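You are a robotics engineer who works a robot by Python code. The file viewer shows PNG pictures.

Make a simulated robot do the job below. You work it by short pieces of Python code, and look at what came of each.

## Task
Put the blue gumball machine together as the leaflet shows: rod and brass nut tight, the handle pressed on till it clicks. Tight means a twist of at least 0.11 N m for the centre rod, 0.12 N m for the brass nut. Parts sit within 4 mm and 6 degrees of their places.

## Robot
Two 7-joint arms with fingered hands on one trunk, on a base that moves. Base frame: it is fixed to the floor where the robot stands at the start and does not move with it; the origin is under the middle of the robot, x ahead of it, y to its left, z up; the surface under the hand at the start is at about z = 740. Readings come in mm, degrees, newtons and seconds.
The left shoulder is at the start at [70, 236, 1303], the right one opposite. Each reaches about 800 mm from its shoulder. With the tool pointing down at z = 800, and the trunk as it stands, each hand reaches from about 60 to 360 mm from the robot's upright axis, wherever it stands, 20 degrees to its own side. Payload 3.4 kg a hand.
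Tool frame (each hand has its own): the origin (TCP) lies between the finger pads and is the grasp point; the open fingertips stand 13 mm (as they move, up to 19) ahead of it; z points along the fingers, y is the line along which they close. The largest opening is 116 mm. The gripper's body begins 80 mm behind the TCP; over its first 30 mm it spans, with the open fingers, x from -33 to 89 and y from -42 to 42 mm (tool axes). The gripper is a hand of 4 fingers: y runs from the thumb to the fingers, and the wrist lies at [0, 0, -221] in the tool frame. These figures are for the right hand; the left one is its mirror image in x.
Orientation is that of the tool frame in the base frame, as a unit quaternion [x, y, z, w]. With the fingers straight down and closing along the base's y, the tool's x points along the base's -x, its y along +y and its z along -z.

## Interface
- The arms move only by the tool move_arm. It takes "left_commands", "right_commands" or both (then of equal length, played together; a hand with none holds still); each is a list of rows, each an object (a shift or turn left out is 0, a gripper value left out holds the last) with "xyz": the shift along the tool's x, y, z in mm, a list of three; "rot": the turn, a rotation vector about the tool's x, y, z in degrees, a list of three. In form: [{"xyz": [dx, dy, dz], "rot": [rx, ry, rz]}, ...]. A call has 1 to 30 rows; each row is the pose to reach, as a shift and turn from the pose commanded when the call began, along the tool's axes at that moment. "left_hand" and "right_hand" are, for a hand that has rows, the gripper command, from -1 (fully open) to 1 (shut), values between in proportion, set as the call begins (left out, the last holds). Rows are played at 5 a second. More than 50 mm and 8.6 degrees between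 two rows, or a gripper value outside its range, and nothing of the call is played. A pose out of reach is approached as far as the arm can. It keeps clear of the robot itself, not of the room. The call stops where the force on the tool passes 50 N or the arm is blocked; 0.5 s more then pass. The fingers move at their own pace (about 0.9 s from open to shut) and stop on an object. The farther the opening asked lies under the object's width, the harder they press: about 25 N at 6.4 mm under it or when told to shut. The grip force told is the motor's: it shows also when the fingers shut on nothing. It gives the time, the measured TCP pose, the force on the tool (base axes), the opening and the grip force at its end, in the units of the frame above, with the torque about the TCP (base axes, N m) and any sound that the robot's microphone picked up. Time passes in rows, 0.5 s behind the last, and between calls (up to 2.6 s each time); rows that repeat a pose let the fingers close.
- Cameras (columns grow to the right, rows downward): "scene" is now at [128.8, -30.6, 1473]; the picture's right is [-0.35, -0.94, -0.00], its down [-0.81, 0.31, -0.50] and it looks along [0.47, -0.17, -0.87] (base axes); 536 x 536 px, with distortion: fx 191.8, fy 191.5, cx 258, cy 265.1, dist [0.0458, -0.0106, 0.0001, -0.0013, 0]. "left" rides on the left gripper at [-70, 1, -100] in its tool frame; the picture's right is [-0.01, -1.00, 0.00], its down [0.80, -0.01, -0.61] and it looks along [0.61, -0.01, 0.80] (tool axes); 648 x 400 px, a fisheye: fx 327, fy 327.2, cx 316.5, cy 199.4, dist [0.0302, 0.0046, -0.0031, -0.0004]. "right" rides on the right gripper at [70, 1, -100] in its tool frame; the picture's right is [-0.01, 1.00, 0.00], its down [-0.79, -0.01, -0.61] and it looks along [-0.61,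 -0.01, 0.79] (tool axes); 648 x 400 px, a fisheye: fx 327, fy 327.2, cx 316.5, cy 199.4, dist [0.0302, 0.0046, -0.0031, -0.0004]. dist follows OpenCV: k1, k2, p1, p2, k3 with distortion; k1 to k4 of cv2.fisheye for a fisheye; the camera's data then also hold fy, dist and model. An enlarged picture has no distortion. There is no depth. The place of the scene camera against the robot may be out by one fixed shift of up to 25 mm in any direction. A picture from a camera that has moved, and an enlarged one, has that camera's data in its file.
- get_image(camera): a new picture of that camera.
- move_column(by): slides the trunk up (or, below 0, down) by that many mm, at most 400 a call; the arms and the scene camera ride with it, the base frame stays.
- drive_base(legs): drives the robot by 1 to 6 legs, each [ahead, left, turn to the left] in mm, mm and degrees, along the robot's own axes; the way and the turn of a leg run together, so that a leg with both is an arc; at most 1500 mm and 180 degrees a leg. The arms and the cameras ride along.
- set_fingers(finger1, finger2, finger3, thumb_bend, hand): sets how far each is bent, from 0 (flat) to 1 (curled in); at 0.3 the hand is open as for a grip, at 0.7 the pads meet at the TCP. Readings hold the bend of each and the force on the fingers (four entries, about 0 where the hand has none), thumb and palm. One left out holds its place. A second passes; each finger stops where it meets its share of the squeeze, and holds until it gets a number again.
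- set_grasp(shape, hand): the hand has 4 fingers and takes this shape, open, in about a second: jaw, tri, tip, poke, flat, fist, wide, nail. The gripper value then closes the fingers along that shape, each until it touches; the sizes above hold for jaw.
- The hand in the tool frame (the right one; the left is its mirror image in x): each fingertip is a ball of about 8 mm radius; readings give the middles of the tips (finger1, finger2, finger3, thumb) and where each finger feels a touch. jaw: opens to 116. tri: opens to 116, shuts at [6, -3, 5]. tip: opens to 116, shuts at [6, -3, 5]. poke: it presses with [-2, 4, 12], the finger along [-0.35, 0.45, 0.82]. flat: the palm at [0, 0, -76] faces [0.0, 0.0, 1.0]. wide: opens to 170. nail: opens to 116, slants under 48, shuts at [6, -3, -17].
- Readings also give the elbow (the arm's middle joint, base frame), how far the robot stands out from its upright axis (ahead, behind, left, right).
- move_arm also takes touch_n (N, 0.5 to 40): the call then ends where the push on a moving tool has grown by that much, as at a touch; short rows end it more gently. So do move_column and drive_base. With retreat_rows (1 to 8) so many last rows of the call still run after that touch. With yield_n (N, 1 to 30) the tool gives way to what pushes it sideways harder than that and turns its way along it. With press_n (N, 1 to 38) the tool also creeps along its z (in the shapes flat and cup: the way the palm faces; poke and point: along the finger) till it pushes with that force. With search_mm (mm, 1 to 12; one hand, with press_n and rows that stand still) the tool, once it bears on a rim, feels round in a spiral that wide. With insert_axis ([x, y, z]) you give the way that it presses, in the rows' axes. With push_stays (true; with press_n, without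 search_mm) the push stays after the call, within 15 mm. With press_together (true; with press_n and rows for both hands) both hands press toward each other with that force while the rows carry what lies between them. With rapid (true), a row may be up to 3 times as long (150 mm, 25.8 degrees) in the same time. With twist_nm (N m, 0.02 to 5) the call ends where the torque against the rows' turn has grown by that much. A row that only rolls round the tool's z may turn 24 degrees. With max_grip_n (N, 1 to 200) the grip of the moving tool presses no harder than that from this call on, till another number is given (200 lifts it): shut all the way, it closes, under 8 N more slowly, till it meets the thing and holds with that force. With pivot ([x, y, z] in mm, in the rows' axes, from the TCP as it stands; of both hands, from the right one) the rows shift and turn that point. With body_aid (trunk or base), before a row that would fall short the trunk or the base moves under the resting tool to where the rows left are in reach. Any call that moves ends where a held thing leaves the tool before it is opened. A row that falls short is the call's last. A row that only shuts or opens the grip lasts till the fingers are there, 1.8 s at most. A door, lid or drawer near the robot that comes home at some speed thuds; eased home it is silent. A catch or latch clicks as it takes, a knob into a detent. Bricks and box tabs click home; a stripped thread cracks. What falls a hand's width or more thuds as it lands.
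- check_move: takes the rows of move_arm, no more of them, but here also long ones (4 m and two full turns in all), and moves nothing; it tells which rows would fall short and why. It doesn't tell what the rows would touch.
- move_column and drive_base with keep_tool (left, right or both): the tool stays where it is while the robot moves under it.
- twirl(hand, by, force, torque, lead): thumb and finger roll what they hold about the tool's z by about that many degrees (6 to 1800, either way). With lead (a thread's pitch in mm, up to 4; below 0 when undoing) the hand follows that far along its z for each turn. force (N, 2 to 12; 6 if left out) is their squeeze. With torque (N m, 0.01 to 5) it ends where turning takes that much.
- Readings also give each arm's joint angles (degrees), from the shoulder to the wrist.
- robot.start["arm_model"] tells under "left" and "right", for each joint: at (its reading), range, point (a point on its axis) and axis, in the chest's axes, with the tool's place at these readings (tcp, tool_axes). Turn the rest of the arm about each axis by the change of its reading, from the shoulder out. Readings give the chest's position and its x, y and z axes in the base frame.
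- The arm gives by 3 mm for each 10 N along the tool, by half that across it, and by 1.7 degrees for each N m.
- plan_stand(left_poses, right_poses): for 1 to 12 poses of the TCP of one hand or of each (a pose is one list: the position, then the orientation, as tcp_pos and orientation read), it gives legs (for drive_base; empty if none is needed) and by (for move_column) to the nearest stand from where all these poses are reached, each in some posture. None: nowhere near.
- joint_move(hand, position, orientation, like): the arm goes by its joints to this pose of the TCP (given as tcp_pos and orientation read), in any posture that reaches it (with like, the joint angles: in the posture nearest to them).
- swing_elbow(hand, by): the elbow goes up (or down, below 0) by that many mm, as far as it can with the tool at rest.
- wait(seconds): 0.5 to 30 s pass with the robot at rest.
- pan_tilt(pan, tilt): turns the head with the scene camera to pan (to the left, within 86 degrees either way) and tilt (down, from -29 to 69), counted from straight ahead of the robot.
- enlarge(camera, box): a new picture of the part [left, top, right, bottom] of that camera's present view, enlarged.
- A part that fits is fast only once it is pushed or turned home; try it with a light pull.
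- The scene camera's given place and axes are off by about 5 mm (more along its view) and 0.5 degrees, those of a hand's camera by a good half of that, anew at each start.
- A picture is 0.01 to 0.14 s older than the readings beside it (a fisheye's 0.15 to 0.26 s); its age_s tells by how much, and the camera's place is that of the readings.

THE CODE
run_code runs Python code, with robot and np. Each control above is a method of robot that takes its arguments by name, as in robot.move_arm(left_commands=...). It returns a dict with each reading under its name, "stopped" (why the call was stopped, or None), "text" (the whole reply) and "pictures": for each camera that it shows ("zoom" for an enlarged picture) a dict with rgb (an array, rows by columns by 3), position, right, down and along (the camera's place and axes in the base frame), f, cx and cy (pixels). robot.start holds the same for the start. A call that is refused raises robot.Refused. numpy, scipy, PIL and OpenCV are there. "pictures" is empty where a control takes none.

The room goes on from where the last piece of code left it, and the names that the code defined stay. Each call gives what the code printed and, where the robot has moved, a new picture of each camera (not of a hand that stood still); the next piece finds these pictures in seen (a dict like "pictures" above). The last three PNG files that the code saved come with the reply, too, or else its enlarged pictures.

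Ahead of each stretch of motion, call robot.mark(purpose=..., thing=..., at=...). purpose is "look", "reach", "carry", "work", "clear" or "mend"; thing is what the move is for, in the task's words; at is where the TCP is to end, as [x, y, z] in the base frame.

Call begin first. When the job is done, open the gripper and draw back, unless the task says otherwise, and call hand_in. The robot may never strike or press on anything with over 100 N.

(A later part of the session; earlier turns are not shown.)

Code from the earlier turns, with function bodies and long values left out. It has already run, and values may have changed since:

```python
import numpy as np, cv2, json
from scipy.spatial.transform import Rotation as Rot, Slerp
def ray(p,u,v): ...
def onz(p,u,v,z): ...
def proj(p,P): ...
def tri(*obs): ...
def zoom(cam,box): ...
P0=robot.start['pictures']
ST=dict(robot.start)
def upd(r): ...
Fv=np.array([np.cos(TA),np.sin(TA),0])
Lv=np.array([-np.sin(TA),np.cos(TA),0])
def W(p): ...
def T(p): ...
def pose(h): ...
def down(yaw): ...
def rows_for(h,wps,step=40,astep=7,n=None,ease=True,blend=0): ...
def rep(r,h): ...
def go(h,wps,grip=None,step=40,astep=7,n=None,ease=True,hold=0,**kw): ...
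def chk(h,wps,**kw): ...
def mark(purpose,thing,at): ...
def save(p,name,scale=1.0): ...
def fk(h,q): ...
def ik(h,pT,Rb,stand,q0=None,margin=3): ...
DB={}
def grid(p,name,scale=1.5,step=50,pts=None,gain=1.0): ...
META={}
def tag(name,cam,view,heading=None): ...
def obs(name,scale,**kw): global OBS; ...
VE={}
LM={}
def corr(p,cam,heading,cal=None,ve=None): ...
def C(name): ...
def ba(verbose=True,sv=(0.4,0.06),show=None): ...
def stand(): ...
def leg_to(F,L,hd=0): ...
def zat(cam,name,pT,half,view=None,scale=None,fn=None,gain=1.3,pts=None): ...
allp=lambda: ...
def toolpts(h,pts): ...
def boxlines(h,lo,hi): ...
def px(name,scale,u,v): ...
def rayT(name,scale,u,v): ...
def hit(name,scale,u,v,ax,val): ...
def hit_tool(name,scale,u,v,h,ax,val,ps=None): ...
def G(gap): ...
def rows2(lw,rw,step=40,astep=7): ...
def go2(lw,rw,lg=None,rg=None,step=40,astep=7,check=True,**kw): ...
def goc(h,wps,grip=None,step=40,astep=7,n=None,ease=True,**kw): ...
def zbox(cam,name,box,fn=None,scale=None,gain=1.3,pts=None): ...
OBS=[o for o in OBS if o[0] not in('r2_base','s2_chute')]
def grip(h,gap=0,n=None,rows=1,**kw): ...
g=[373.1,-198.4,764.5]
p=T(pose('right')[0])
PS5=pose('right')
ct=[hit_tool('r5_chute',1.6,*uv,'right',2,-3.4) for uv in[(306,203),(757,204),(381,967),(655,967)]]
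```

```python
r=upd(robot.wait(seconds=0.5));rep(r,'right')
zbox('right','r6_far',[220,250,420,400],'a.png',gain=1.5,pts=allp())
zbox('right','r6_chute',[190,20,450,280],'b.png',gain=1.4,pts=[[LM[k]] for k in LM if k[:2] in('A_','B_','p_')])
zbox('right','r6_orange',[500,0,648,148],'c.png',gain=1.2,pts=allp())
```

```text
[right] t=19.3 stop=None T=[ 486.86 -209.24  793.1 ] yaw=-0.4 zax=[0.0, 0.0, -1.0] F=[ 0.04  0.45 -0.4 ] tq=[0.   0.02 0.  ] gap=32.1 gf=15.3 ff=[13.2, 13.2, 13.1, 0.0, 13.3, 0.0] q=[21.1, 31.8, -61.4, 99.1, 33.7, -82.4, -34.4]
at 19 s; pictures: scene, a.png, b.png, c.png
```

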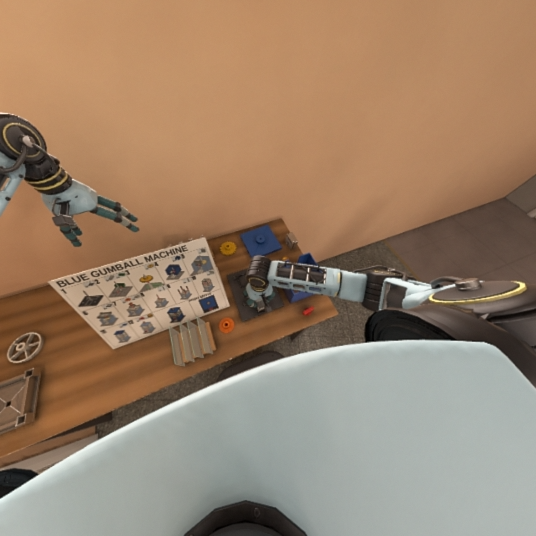

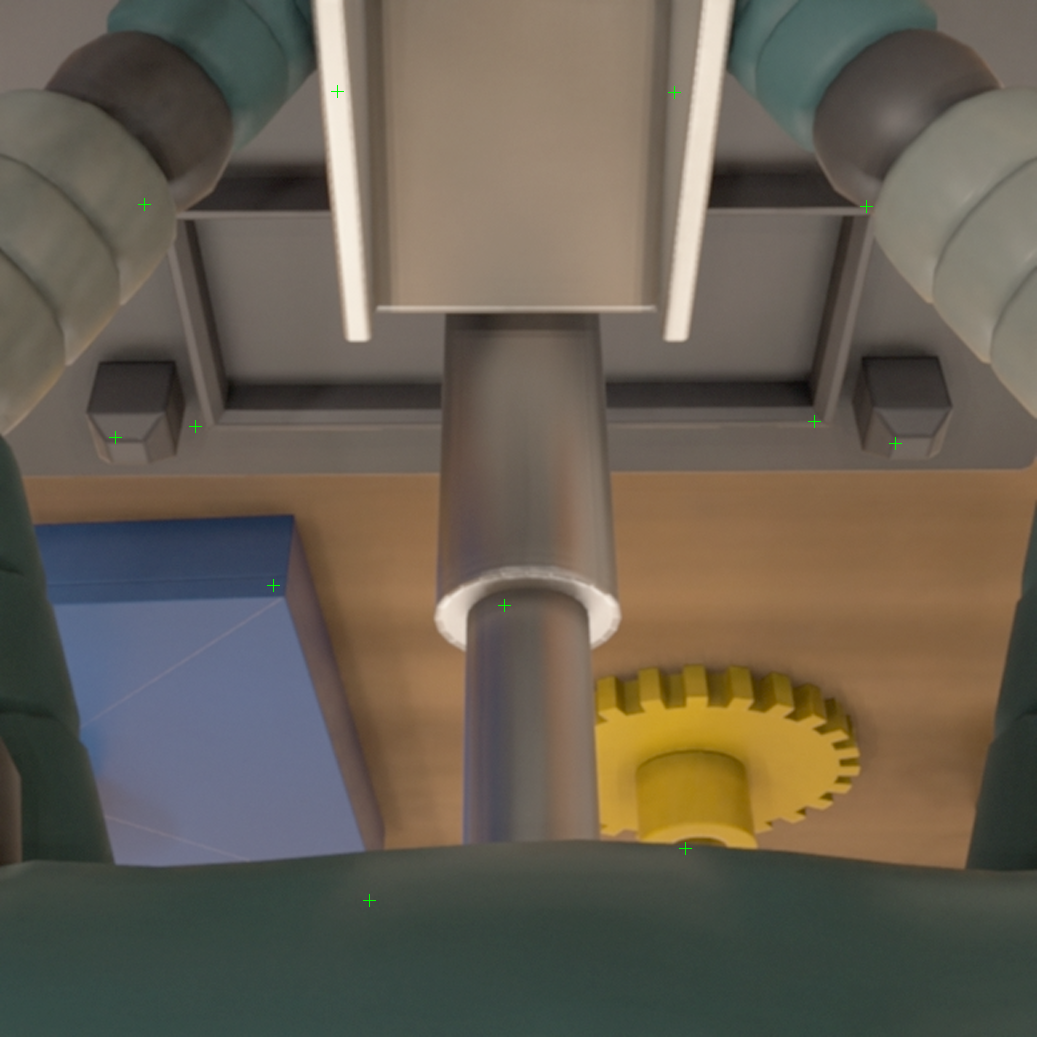

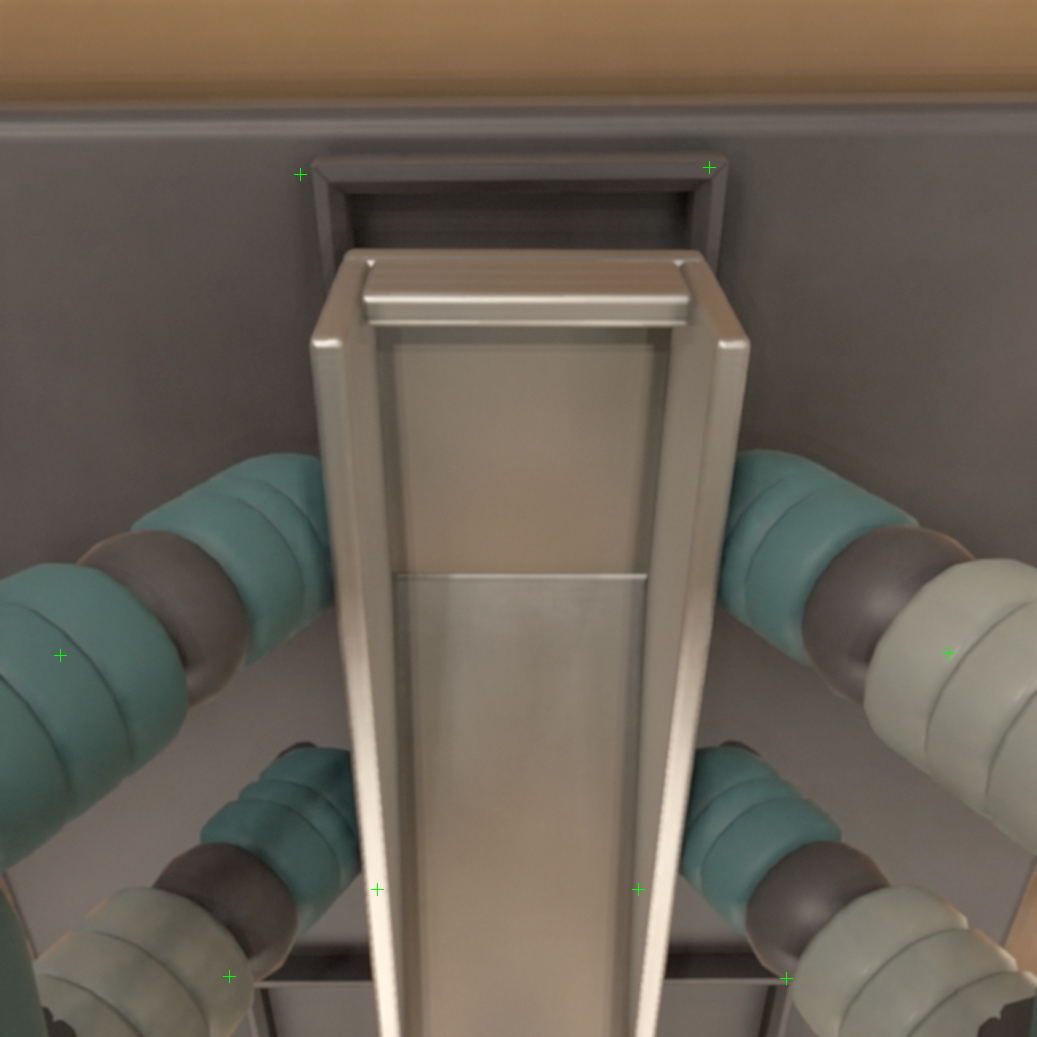

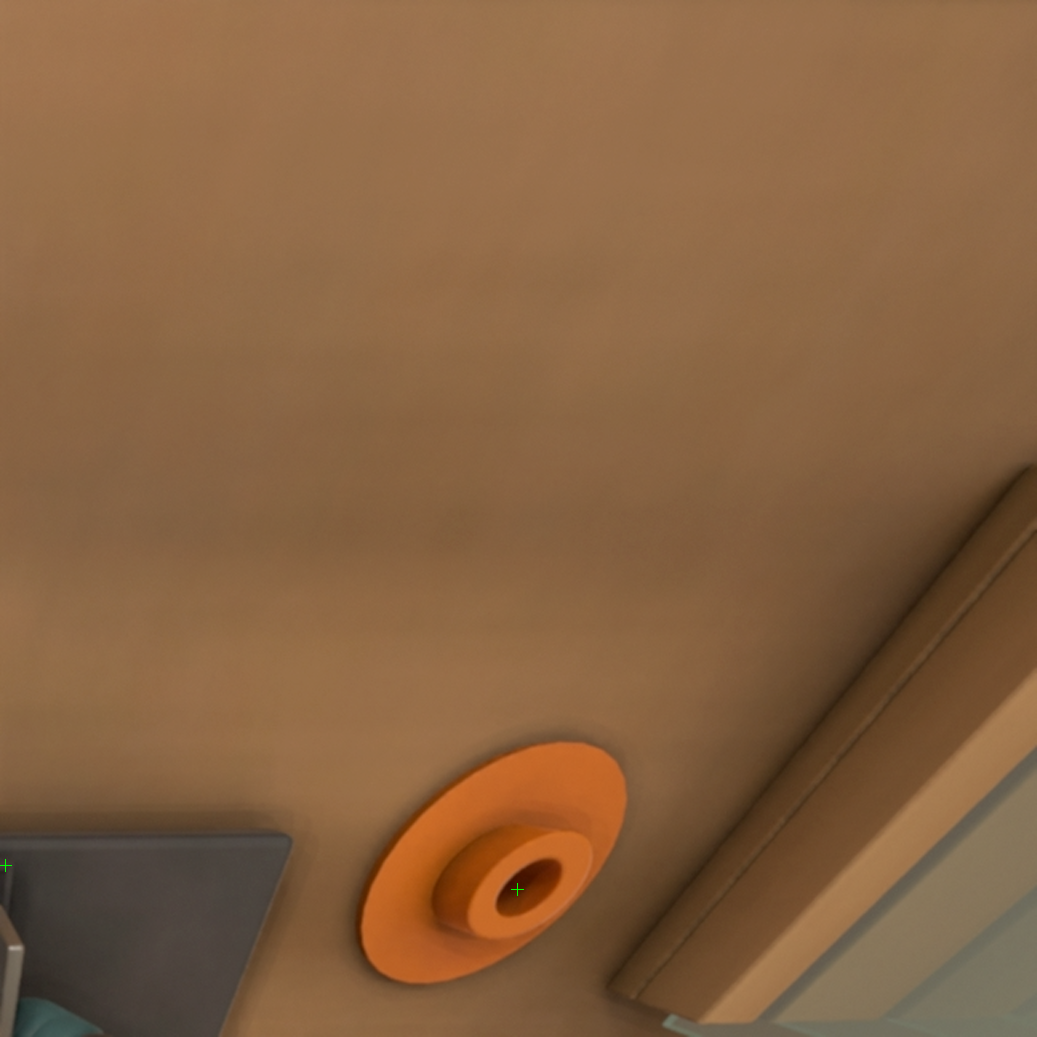

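```python
obs('r6_far',1.6,B_fr=(215,427),B_fl=(834,424),p_fr=(131,452),p_fl=(909,448),ring1=(528,617),lid_nl=(286,597))
obs('r6_chute',1.6,A_nr=(313,161),A_nl=(727,157))
obs('r6_orange',1.6,orange_top=(530,886))
OBS=[o for o in OBS if not(o[0]=='l0_chute' and o[1][0]=='p') and not(o[0]=='r0_far' and o[1]=='lid_nl')]
ba(sv=(0.6,0.15),show=['A_','B_','p_','tip','ring'])
print(VE)
def camT(name,X):  # tool-frame point of the hand that carries this camera -> table frame, using the fitted view
    cam,view,hd=META[name];a=corr(DB[name],cam,hd);b=C(name)
    Ma=np.stack([a['right'],a['down'],a['along']],1);Mb=np.stack([b['right'],b['down'],b['along']],1)
    p,R=pose(cam);Xw=p+R.apply(X);return T(b['position']+Mb@Ma.T@(Xw-a['position']))
def hit_tool(name,scale,u,v,h,ax,val,ps=None):
    cam,view,hd=META[name];q=corr(DB[name],cam,hd) if cam==h else C(name)
    o,d=ray(q,*px(name,scale,u,v));p,R=ps or pose(h);o=R.inv().apply(o-p);d=R.inv().apply(d);return o+d*(val-o[ax])/d[ax]
ct=[hit_tool('r5_chute',1.6,*uv,'right',2,-3.4,PS5) for uv in[(306,203),(757,204),(381,967),(655,967)]];print(ct, np.mean(ct,0))
cw=[camT('r6_chute',x+[0,0,27.5]) for x in ct];print(cw,np.mean(cw,0),np.mean([LM[k] for k in('A_nl','A_nr','A_fl','A_fr')],0))
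```

```text
rms 0.69 {'right': array([-1.28, -2.15,  1.29,  0.09,  0.33, -0.26]), 'left': array([-0.98,  0.75, -1.81, -0.11,  0.02,  0.26]), 'scene': array([ 0.32, -0.22, -2.24, -0.44, -0.09, -0.22, -5.16, -1.96, 14.08])}
out [('l0_chute', 'c_fr', array([2.11, 2.49])), ('r1_chute', 'A_nr', array([0.16, 2.77])), ('r3_base', 'p_nr', array([4.06, 0.23])), ('r3_base', 'p_fr', array([4.81, 0.74])), ('r6_far', 'p_fr', array([-0.68, -2.55])), ('s0_base', 'B_fr', array([-2.96, -0.7 ]))]
  A_nl [ 440.6 -188.4  761.3]
  A_nr [ 441.  -231.6  759.8]
  A_fl [ 547.3 -188.7  761.1]
  A_fr [ 547.2 -231.   760.9]
  B_nl [ 568.8 -161.6  761.2]
  B_nr [ 570.4 -259.   759.3]
  B_fl [ 620.2 -161.9  760.7]
  B_fr [ 621.3 -258.3  760.2]
  p_nl [ 499.1 -151.   765.8]
  p_fl [ 618.1 -151.3  765.9]
  p_fr [ 617.3 -269.5  765.8]
  tip [ 557.2 -209.9  912.2]
  ring1 [ 557.7 -210.2  820.7]
  ring2 [ 557.8 -210.2  897.9]
  p_nr [ 499.  -269.1  765.1]
{'l0': array([-0.03, -0.14,  0.01, -0.03,  0.11, -0.02]), 'r0': array([-0.02, -0.19,  0.7 , -0.03,  0.02, -0.04]), 's0': array([-0.14,  0.08,  0.05, -0.14,  0.03, -0.01]), 'l1': array([ 0.02,  0.13, -0.  ,  0.01, -0.06,  0.08]), 'r1': array([-0.2 ,  1.09, -0.29,  0.09,  0.14, -0.04]), 's1': array([ 0.03, -0.1 , -0.03, -0.01, -0.02, -0.01]), 'l2': array([-0.02, -0.03,  0.15, -0.02, -0.04,  0.03]), 'r2': array([-0.08, -0.08, -0.06, -0.04,  0.02, -0.02]), 's2': array([ 0.12, -0.03,  0.03,  0.05, -0.02, -0.  ]), 'r3': array([-0.03,  0.15, -0.12, -0.1 ,  0.11, -0.12]), 's3': array([ 0.05, -0.02,  0.02,  0.08, -0.02, -0.01]), 'r6': array([ 0.34, -0.8 , -0.42,  0.07, -0.18,  0.12])}
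[array([ 39.45, -17.72,  -3.4 ]), array([39.34, 18.4 , -3.4 ]), array([-61.52, -18.19,  -3.4 ]), array([-61.62,  18.23,  -3.4 ])] [-11.09   0.18  -3.4 ]
[array([ 447.7 , -227.58,  768.56]), array([ 448.17, -191.46,  768.51]), array([ 548.66, -229.06,  768.43]), array([ 549.12, -192.64,  768.39])] [ 498.41 -210.18  768.47] [ 494.03 -209.93  760.78]
at 19 s; pictures: none, as the robot has not moved
```

```python
def relw(h,*steps):
    """waypoints as (dT, dyaw) from the present pose"""
    p,R=pose(h);return [(p+W(d),Rot.from_euler('z',y,degrees=True)*R) for d,y in steps]
mark('carry','chute',W([482.7,-209,778]))
r=go('right',relw('right',([-4.2,.25,-4],.7),([-4.2,.25,-19],.7)),step=3.5,ease=False,touch_n=5)
```

```text
[right] t=21.0 stop=stopped in row 6 (right hand): the force on the tool changed by as much as was asked; the commanded pose now lies on the row's line, as far along as the tool got T=[ 483.47 -210.45  781.7 ] yaw=0.3 zax=[0.005, -0.003, -1.0] F=[1.94 0.54 0.8 ] tq=[ 0.04  0.01 -0.08] gap=32.3 gf=15.1 ff=[14.9, 13.1, 13.3, 0.0, 14.2, 0.1] q=[20.5, 31.5, -62.3, 97.8, 32.5, -80.7, -34.9]
    right joints allow a turn about the tool's z of: [210.0, -170.0] | stopped in row 6 (right hand): the force on the tool changed by as much as was asked; the commanded pose now lies on the row's line, as far along as the tool got
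at 21 s; pictures: scene, right
```

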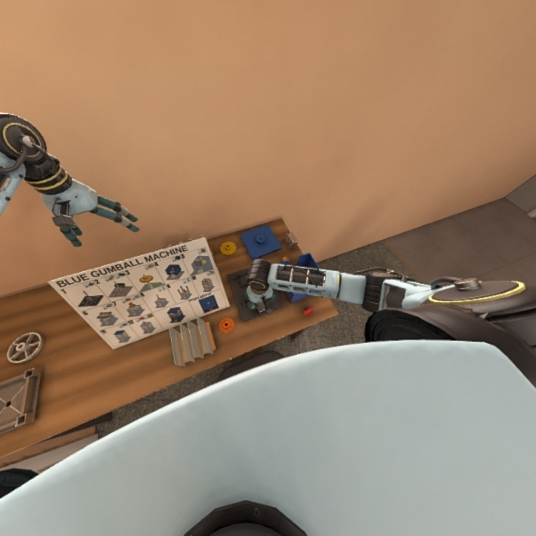

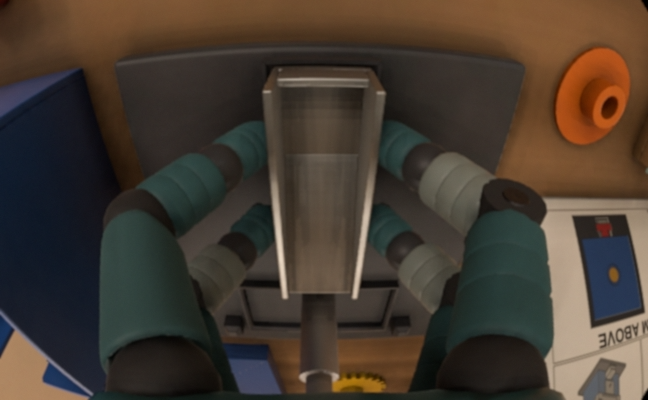

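```python
zbox('right','r7_chute',[250,30,400,180],'a.png',gain=1.7,pts=allp())
zat('scene','s7_chute',[490,-210,765],25,fn='b.png',gain=1.5)
zbox('right','r7_far',[220,250,420,400],'c.png',gain=1.5,pts=allp())
```

```text
at 21 s; pictures: a.png, b.png, c.png
```

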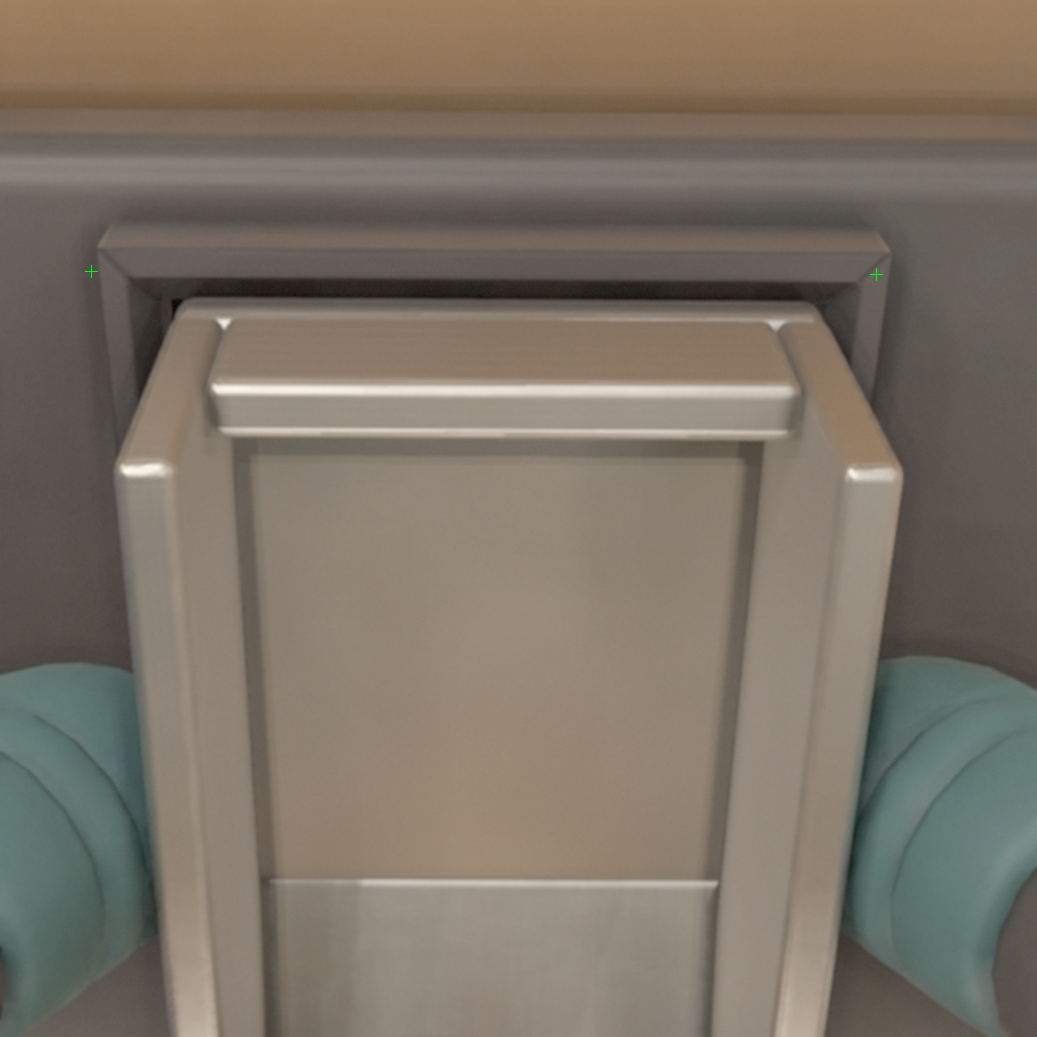

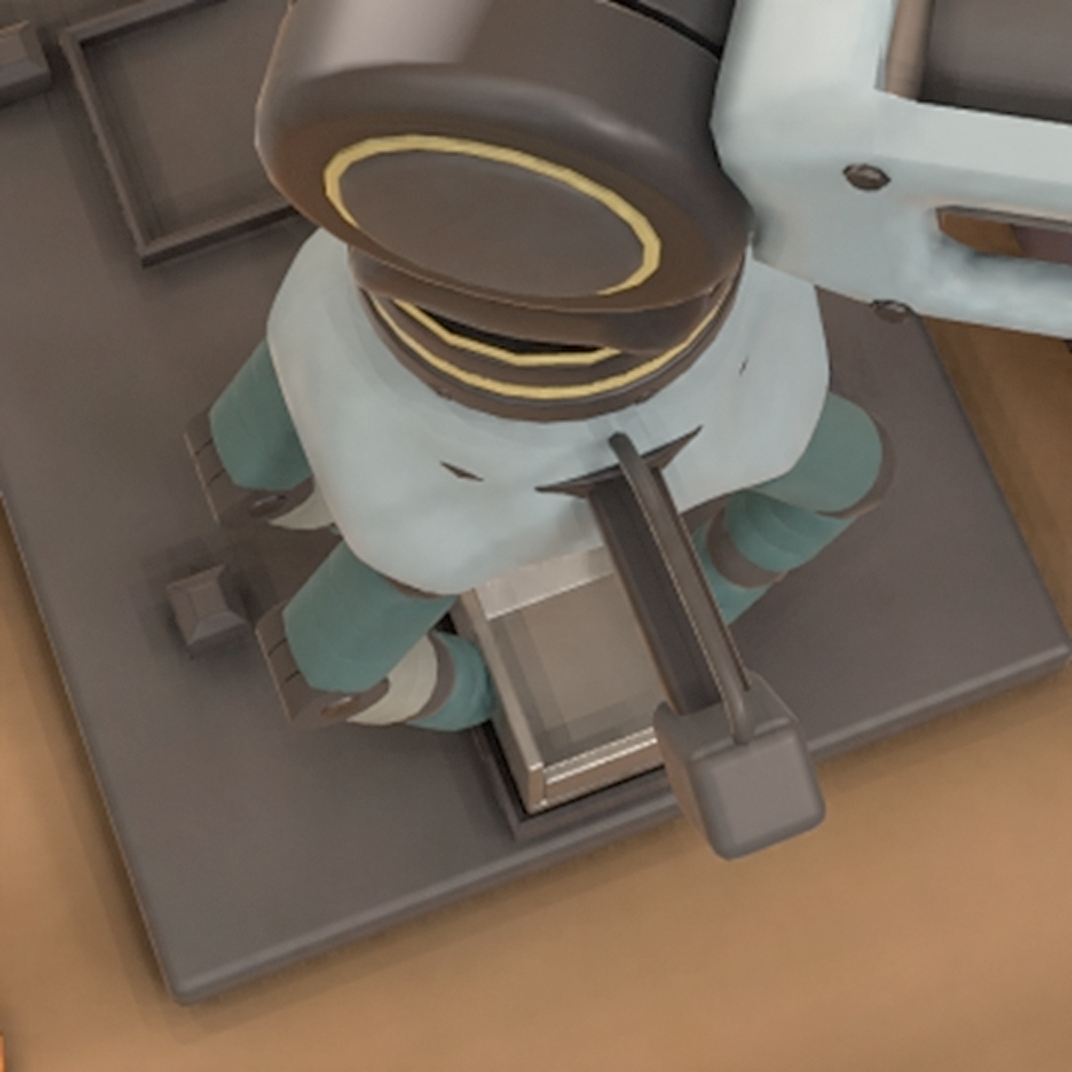

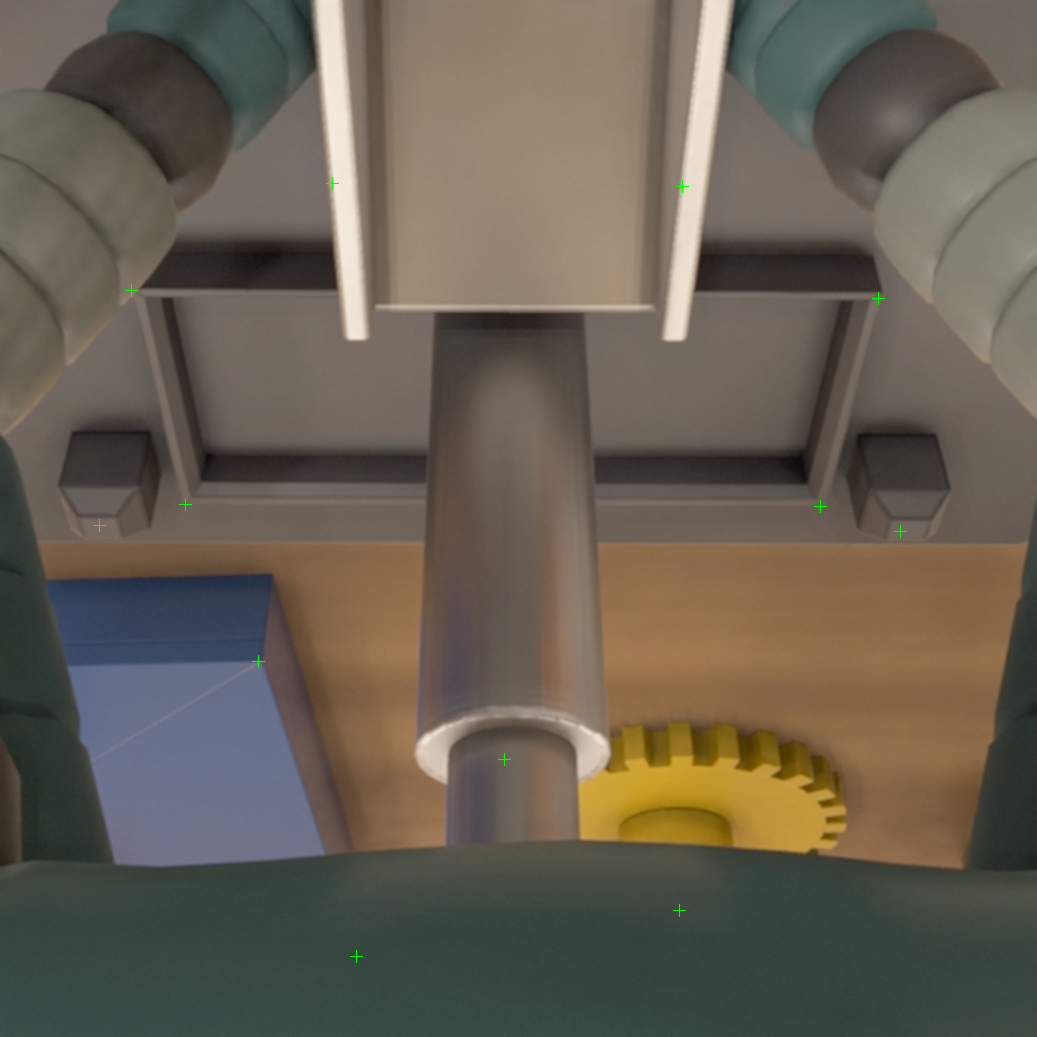

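```python
def press(h,n,rows=3,**kw):
    p0=T(pose(h)[0])
    r=upd(robot.move_arm(**{h+'_commands':[{'xyz':[0,0,0]}]*rows},press_n=n,**kw));rep(r,h);print('   moved',T(pose(h)[0])-p0);return r
mark('work','chute',W([483.5,-210.4,778]))
r=press('right',6,rows=5)
zbox('right','r8_chute',[250,30,400,180],'a.png',gain=1.7)
```

```text
[right] t=22.1 stop=None T=[ 483.59 -210.19  782.5 ] yaw=0.3 zax=[0.003, -0.004, -1.0] F=[4.16 0.33 3.4 ] tq=[ 0.    0.13 -0.03] gap=32.3 gf=14.8 ff=[15.2, 12.9, 13.3, 0.0, 14.8, 0.1] q=[20.5, 31.4, -62.3, 97.6, 32.5, -80.6, -34.9]
    right joints allow a turn about the tool's z of: [210.0, -170.0]
   moved [0.11 0.26 0.8 ]
at 22 s; pictures: scene, a.png
```

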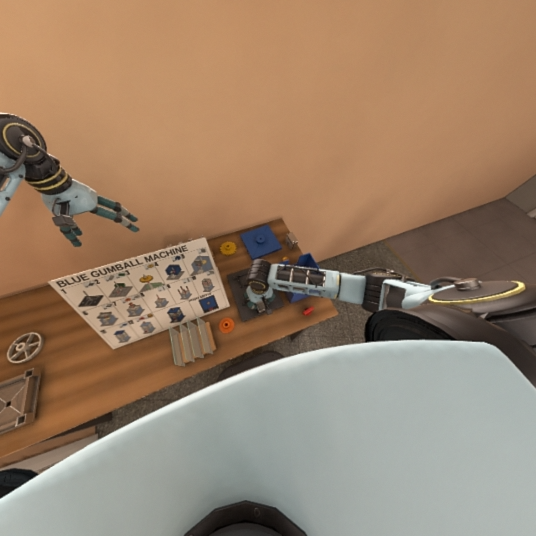

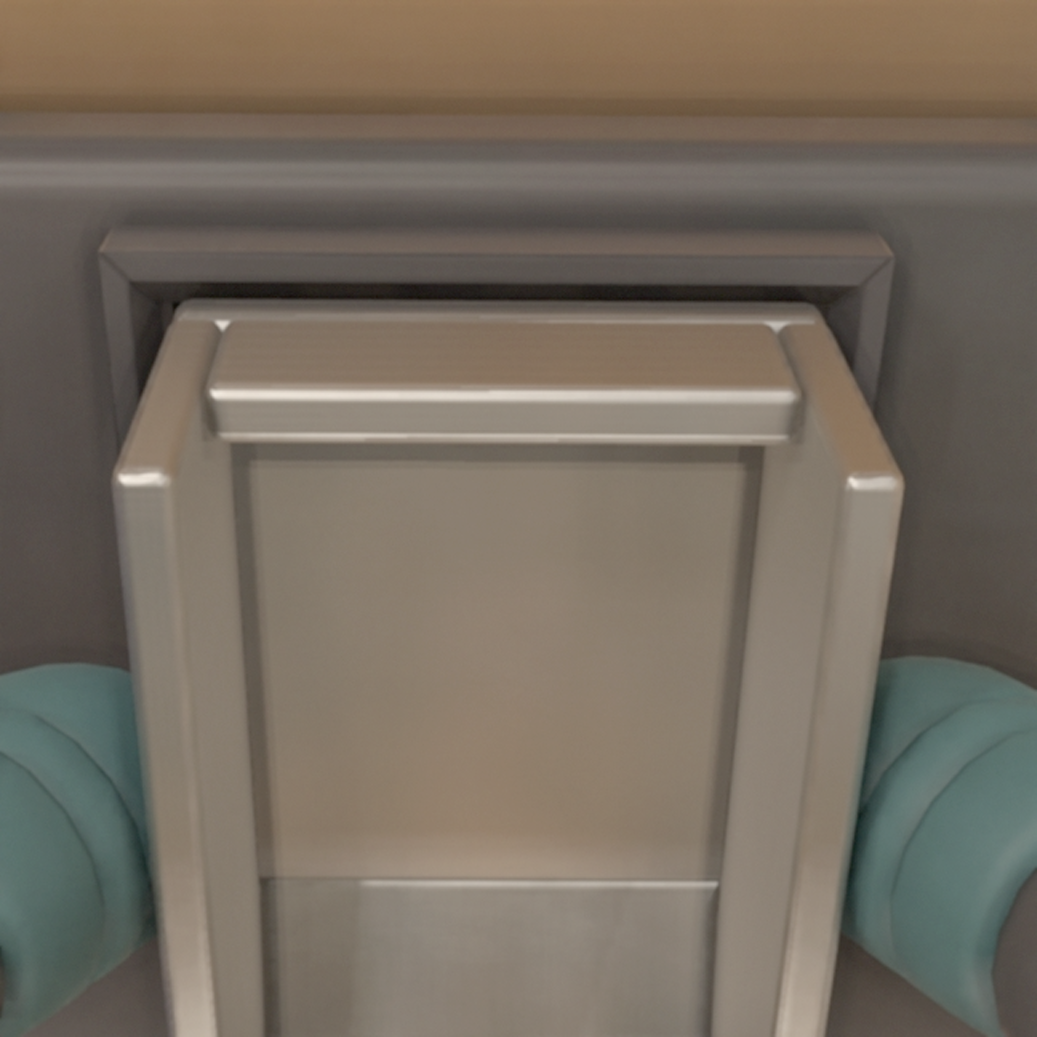

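```python
p0=T(pose('right')[0])
r=go('right',relw('right',([1.4,0,0],0)),n=2,ease=False,hold=4,press_n=6);print(T(pose('right')[0])-p0)
zbox('right','r8_chute',[250,30,400,180],'a.png',gain=1.7)
```

```text
[right] t=23.8 stop=None T=[ 482.58 -210.91  777.3 ] yaw=0.3 zax=[0.003, -0.004, -1.0] F=[ 0.86  1.09 -0.4 ] tq=[-0.02  0.    0.  ] gap=32.3 gf=14.8 ff=[14.5, 13.3, 13.2, 0.1, 14.6, 0.0] q=[20.5, 31.1, -62.5, 96.8, 32.4, -80.1, -35.2]
    right joints allow a turn about the tool's z of: [210.0, -170.0]
[-1.01 -0.72 -5.2 ]
at 24 s; pictures: scene, right, a.png
```

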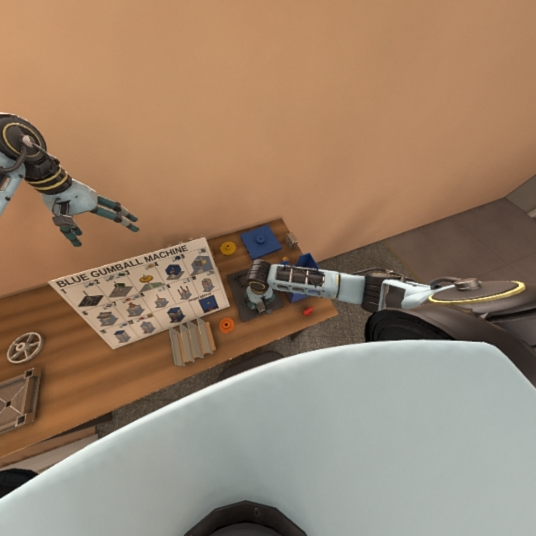

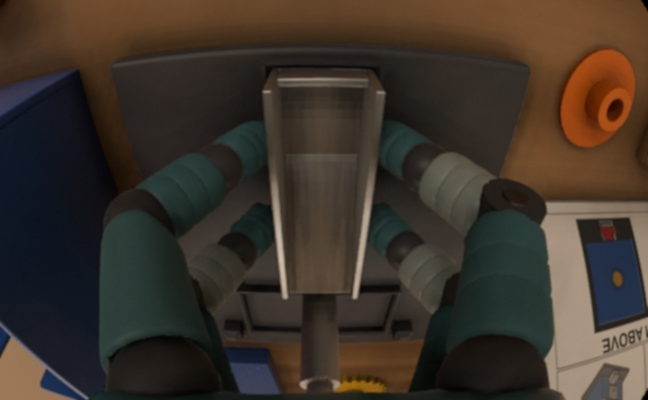

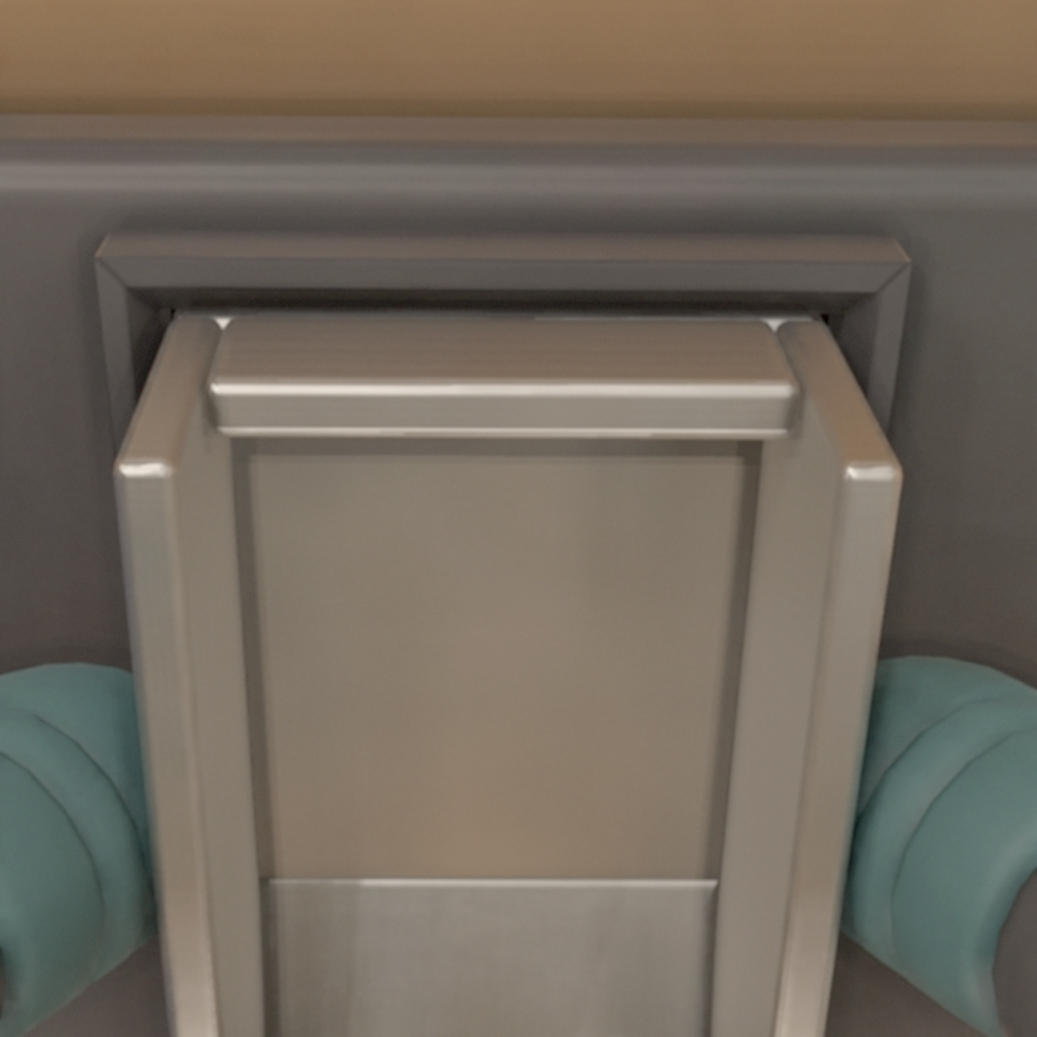

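```python
zbox('left','l3_box',[265,35,385,155]);zbox('left','l3_posts',[145,20,315,190]);zbox('left','l3_gear',[0,0,170,170])
zbox('left','l3_wide',[220,0,620,200],'a.png',gain=1.6)
for z in(770,775,780):
    c=[hit('l2_box',1.6,*uv,2,z) for uv in[(517,292),(793,255),(819,778),(573,811)]];print(z,np.round(c,1).tolist(),np.linalg.norm(c[0]-c[3]),np.linalg.norm(c[0]-c[1]))
print('bottom near',[hit('l2_box',1.6,*uv,2,740) for uv in[(515,240),(770,203)]])
print('table back edge',hit('l2_box',1.6,500,927,2,740),'wall',hit('l2_box',1.6,500,947,2,740))
print('leaf top back',[hit('l2_box',1.6,500,17,2,z) for z in(995,1000,1005)],'front',hit('l2_posts',1.6,500,167,2,1001))
print('holder',[hit('l2_posts',1.6,*uv,2,z) for uv,z in[((972,408),745),((977,632),770),((972,470),770),((147,487),770)]])
```

```text
770 [[739.3, 141.2, 770.0], [733.6, 184.9, 770.0], [822.0, 197.4, 770.0], [828.5, 153.3, 770.0]] 90.02008833126227 44.03870702908108
775 [[738.0, 141.1, 775.0], [732.4, 184.2, 775.0], [819.7, 196.6, 775.0], [826.2, 153.0, 775.0]] 88.952102163674 43.51623775786178
780 [[736.8, 140.9, 780.0], [731.2, 183.6, 780.0], [817.5, 195.8, 780.0], [823.9, 152.7, 780.0]] 87.8841159960856 42.99376848664247
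bottom near [array([738.52, 141.51, 740.  ]), array([732.56, 184.21, 740.  ])]
table back edge [867.51 141.12 740.  ] wall [871.99 141.2  740.  ]
leaf top back [array([664.53, 133.53, 995.  ]), array([ 663.74,  133.44, 1000.  ]), array([ 662.94,  133.34, 1005.  ])] front [ 661.04   73.96 1001.  ]
holder [array([753.59, 111.89, 745.  ]), array([804.66, 112.96, 770.  ]), array([761.9 , 112.56, 770.  ]), array([766.91, -98.34, 770.  ])]
at 24 s; pictures: a.png
```

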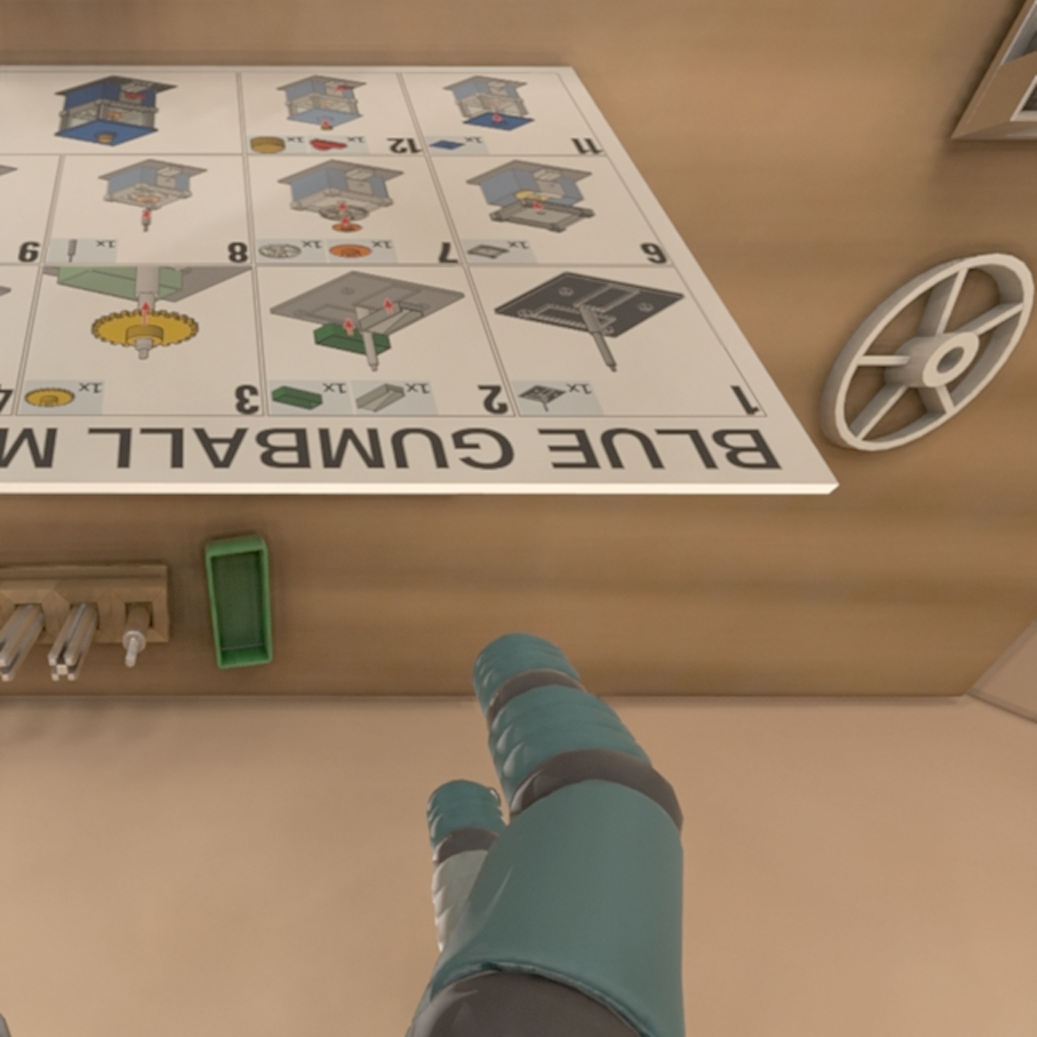

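```python
def torobot(o,d,xyh):
    R=Rot.from_euler('z',-xyh[2],degrees=True);return R.apply(o-[xyh[0],xyh[1],0]),R.apply(d)
def trirays(rs):
    A=np.zeros((3,3));b=np.zeros(3)
    for o,d in rs: M=np.eye(3)-np.outer(d,d);A+=M;b+=M@o
    X=np.linalg.solve(A,b);return X,[round(float(np.linalg.norm(np.cross(X-o,d))),1) for o,d in rs]
now=ST['robot x, y, heading']
for u in(263,331):
    print(trirays([torobot(*ray(P0['left'],u,167),[0.7,3.2,0.1]),torobot(*ray(DB['l1_glass'],*px('',1.6,356,178)),now)]))
def lean(yaw,dF=0,dL=0):
    """hand pointing down, its wrist leaning dF degrees toward +F and dL toward +L"""
    return Rot.from_rotvec(np.radians(dF*Lv-dL*Fv))*down(yaw)
def arm_pts(h,q,st):
    p,R,pts=fk(h,q);Rc=Rot.from_euler('z',st[3],degrees=True)
    return [Rc.apply(x)+np.array(st[:3]) for x in (pts[1],pts[3],pts[5],p)]
def segdist_edge(a,b):
    t=np.linspace(0,1,60)[:,None];P=a+(b-a)*t
    return np.min(np.sqrt((P[:,0]-663)**2+(P[:,2]-1000)**2+np.maximum(0,np.maximum(P[:,1]-324,-93-P[:,1]))**2))
for st in[(330,-76,1370,0),(330,-76,1330,0),(310,-76,1350,0)]:
    print(st)
    for q0 in([72,33,-58,74,-111,105,124],[50,0,-10,40,-150,60,124],[60,20,-130,40,-30,60,124]):
        q,e=ik('left',[777.6,189.3,768],lean(187.8,7),st,q0);a=arm_pts('left',q,st);print('  ',round(e,1),q.round(),a[1].round(),a[2].round(),segdist_edge(a[1],a[2]).round())
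    q,e=ik('left',[615.6,-210,781],lean(90,0,-7),st,[60,0,-60,60,-100,80,40]);print('  place',round(e,1),q.round())
    q,e=ik('right',[782,-171,760],down(0),st);print('  gear',round(e,1),q.round())
```

```text
(array([ 96.77,  50.38, 537.53]), [15.4, 15.4])
(array([ -60.05, -108.31,  260.05]), [2.6, 2.6])
(330, -76, 1370, 0)
   0.0 [  38.   24.  -68.   42. -120.   62.  116.] [ 569.  247. 1172.] [805. 189. 988.] 78.0
   0.0 [  26.   12.  -23.   42. -156.   72.  104.] [ 541.  209. 1140.] [805. 189. 988.] 60.0
   0.0 [  64.   17. -144.   42.  -51.   39.  113.] [ 628.  223. 1234.] [805. 189. 988.] 108.0
  place 17.8 [  30.  -20.  -90.   41. -149.   68.   75.]
  gear 0.0 [ 35.   3. -61.  38.  37. -60. -55.]
(330, -76, 1330, 0)
   0.0 [  39.   32.  -68.   58. -120.   68.  123.] [ 561.  283. 1145.] [805. 189. 988.] 66.0
   0.0 [  22.   17.  -24.   58. -154.   81.  108.] [ 522.  230. 1094.] [805. 189. 988.] 38.0
   0.0 [  74.   22. -144.   58.  -59.   39.  122.] [ 641.  251. 1237.] [805. 189. 988.] 112.0
  place 6.4 [  33.  -20.  -90.   47. -146.   76.   77.]
  gear 0.0 [ 34.  10. -61.  55.  37. -69. -50.]
(310, -76, 1350, 0)
   0.0 [  41.   23.  -67.   41. -119.   65.  115.] [ 559.  244. 1161.] [805. 189. 988.] 72.0
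   0.0 [  30.   12.  -23.   41. -156.   74.  104.] [ 535.  207. 1129.] [805. 189. 988.] 55.0
   0.0 [  67.   16. -143.   41.  -50.   43.  112.] [ 614.  222. 1223.] [805. 189. 988.] 102.0
  place 15.5 [  34.  -20.  -90.   42. -145.   70.   74.]
  gear 0.0 [ 38.   3. -60.  37.  38. -62. -57.]
at 24 s; pictures: none, as the robot has not moved
```

```python
def release(h,gap,wps,step=40,astep=7,pre=2,hold=0,**kw):
    rows=[{'xyz':[0,0,0]}]*pre+rows_for(h,wps,step,astep);rows+=[rows[-1]]*hold
    c=robot.check_move(**{h+'_commands':rows})
    if 'every row is in reach' not in c['text']: print(c['text']);raise RuntimeError('out of reach')
    r=upd(robot.move_arm(**{h+'_commands':rows,h+'_hand':G(gap)},**kw));rep(r,h);return r
for st in[(330,-135,1350,0),(330,-150,1345,0)]:
    q,e=ik('left',[777.6,189.3,768],lean(187.8,7),st,[72,33,-58,74,-111,105,124]);a=arm_pts('left',q,st);print('  ',round(e,1),q.round(),a[1].round(),a[2].round(),segdist_edge(a[1],a[2]).round())
    q,e=ik('left',[615.6,-210,781],lean(90,0,-7),st,[60,0,-60,60,-100,80,40]);print('  place',round(e,1),q.round())
    q,e=ik('right',[782,-171,760],down(0),st);print('  gear',round(e,1),q.round())
mark('clear','chute',W([430,-391,905]))
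r=release('right',54,[(W([481,-210.5,825]),down(0)),(W([455,-280,895]),down(30)),(W([430,-391,905]),down(75))])
zat('scene','s9_base',[520,-220,790],38,fn='a.png',gain=1.4,pts=allp());
```

```text
0.0 [  38.   32.  -66.   47. -117.   64.  111.] [ 559.  226. 1164.] [805. 189. 988.] 73.0
  place 0.0 [  36.   -9.  -96.   57. -141.   75.   81.]
  gear 0.0 [ 37.  -5. -62.  34.  35. -62. -51.]
   0.0 [  38.   34.  -65.   48. -116.   64.  110.] [ 556.  219. 1163.] [805. 189. 988.] 72.0
  place 0.0 [  36.   -5.  -95.   63. -142.   77.   81.]
  gear 0.0 [ 38.  -8. -62.  31.  35. -62. -50.]
[right] t=28.3 stop=None T=[ 430.26 -391.66  905.1 ] yaw=75.0 zax=[-0.002, 0.007, -1.0] F=[-0.75 -0.29 -0.1 ] tq=[ 0.    0.   -0.03] gap=53.9 gf=0.1 ff=[0.0, 0.1, 0.0, 0.0, 0.0, 0.0] q=[22.0, 82.4, -58.5, 130.0, 59.7, -67.9, -114.6]
    right joints allow a turn about the tool's z of: [290.0, -50.0]
at 28 s; pictures: scene, right, a.png
```

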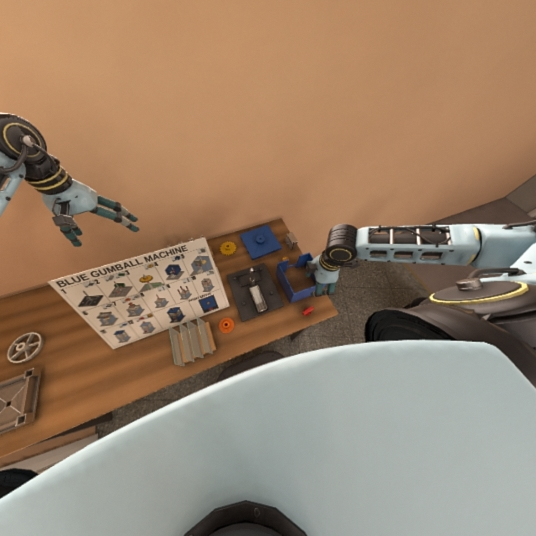

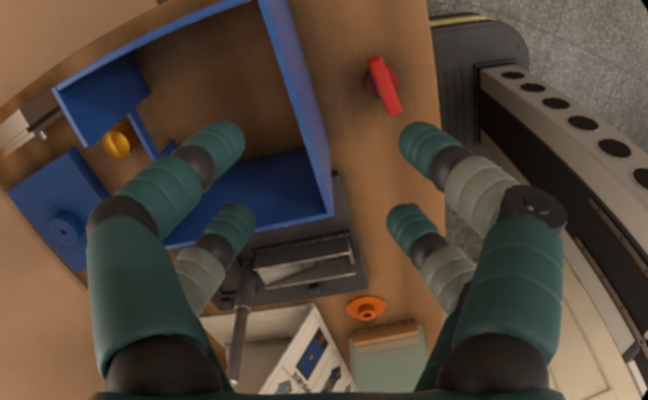

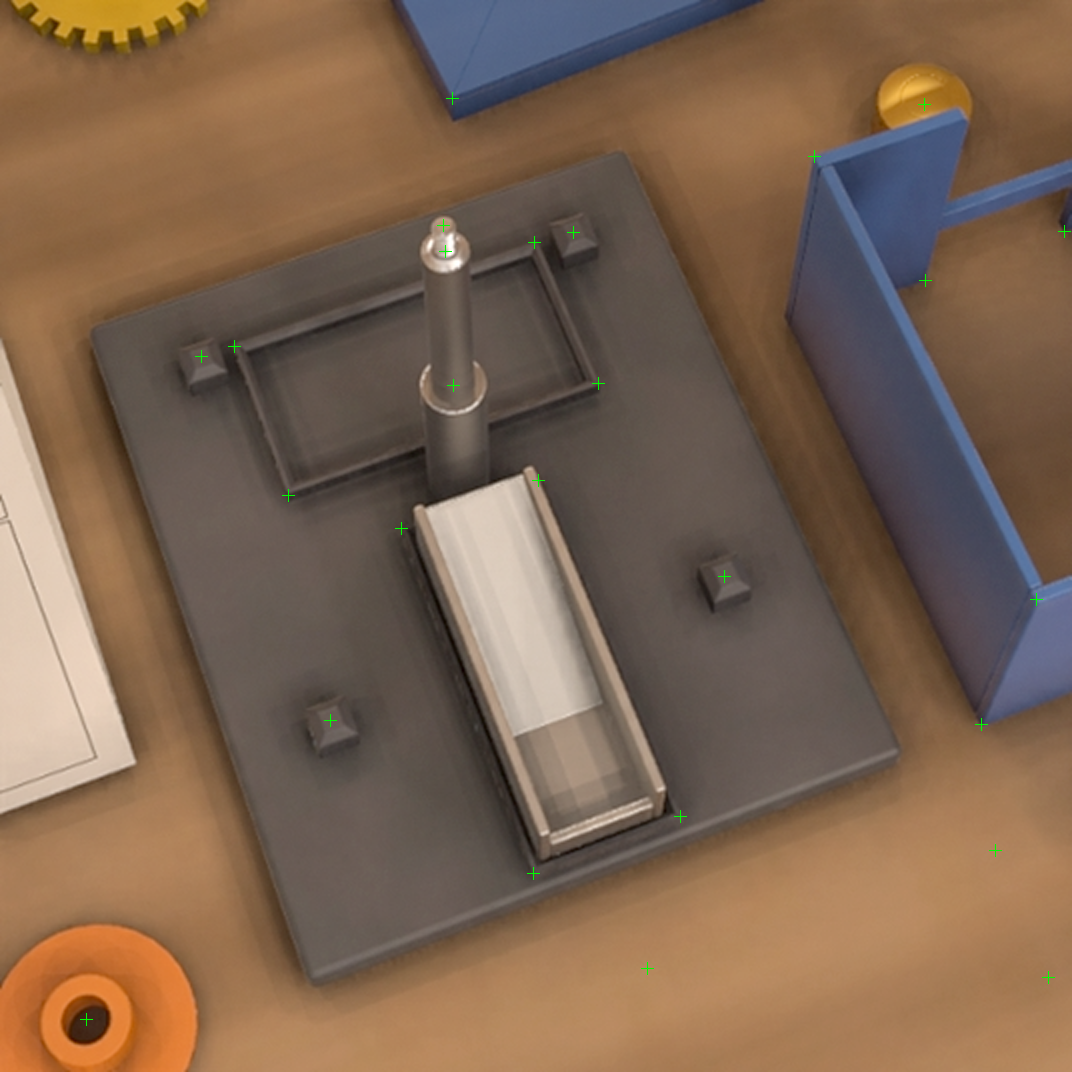

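```python
zbox('right','r9_chute',[200,190,400,390],'a.png',gain=1.5)
g=robot.get_image(camera='right')['pictures']['right'];DB['r9_full']=g;tag('r9_full','right','r9')
for uv in[(481,70),(646,195)]:
    o,d=torobot(*ray(g,*uv),ST['robot x, y, heading']);print('column edge',o+d*(-108-o[1])/d[1])
mark('reach','green coin box',W([705,131,1090]))
r=upd(robot.move_column(by=45,keep_tool='left'));print(r['stopped'],stand())
r=upd(robot.drive_base(legs=[leg_to(325,-135)],keep_tool='left'));rep(r,'left');rep(r,'right');print(stand(),T(ST['left_elbow']),T(ST['right_elbow']))
```

```text
column edge [ -48.53 -108.    289.9 ]
column edge [ -70.8  -108.    783.54]
None [ 132.97  -86.4  1346.6    -0.7 ]
[left] t=34.5 stop=None T=[ 700.11  129.14 1090.5 ] yaw=179.9 zax=[0.003, -0.006, -1.0] F=[0.32 0.02 0.2 ] tq=[0. 0. 0.] gap=116.0 gf=0.0 ff=[0.1, 0.0, 0.0, 0.1, 0.0, 0.0] q=[48.1, 70.0, -51.5, 127.2, -101.8, 96.2, 142.0]
[right] t=34.5 stop=None T=[ 619.42 -438.01  949.8 ] yaw=75.6 zax=[-0.002, 0.004, -1.0] F=[0.27 0.96 0.2 ] tq=[ 0.01 -0.01  0.01] gap=53.9 gf=0.1 ff=[0.0, 0.0, 0.1, 0.0, 0.0, 0.0] q=[22.7, 82.4, -59.0, 130.0, 59.9, -68.1, -114.6]
[ 321.75 -135.91 1346.8    -0.2 ] [ 489.99  349.57 1281.9 ] [ 425.4  -637.41 1295.4 ]
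at 34 s; pictures: scene, right, left, a.png
```

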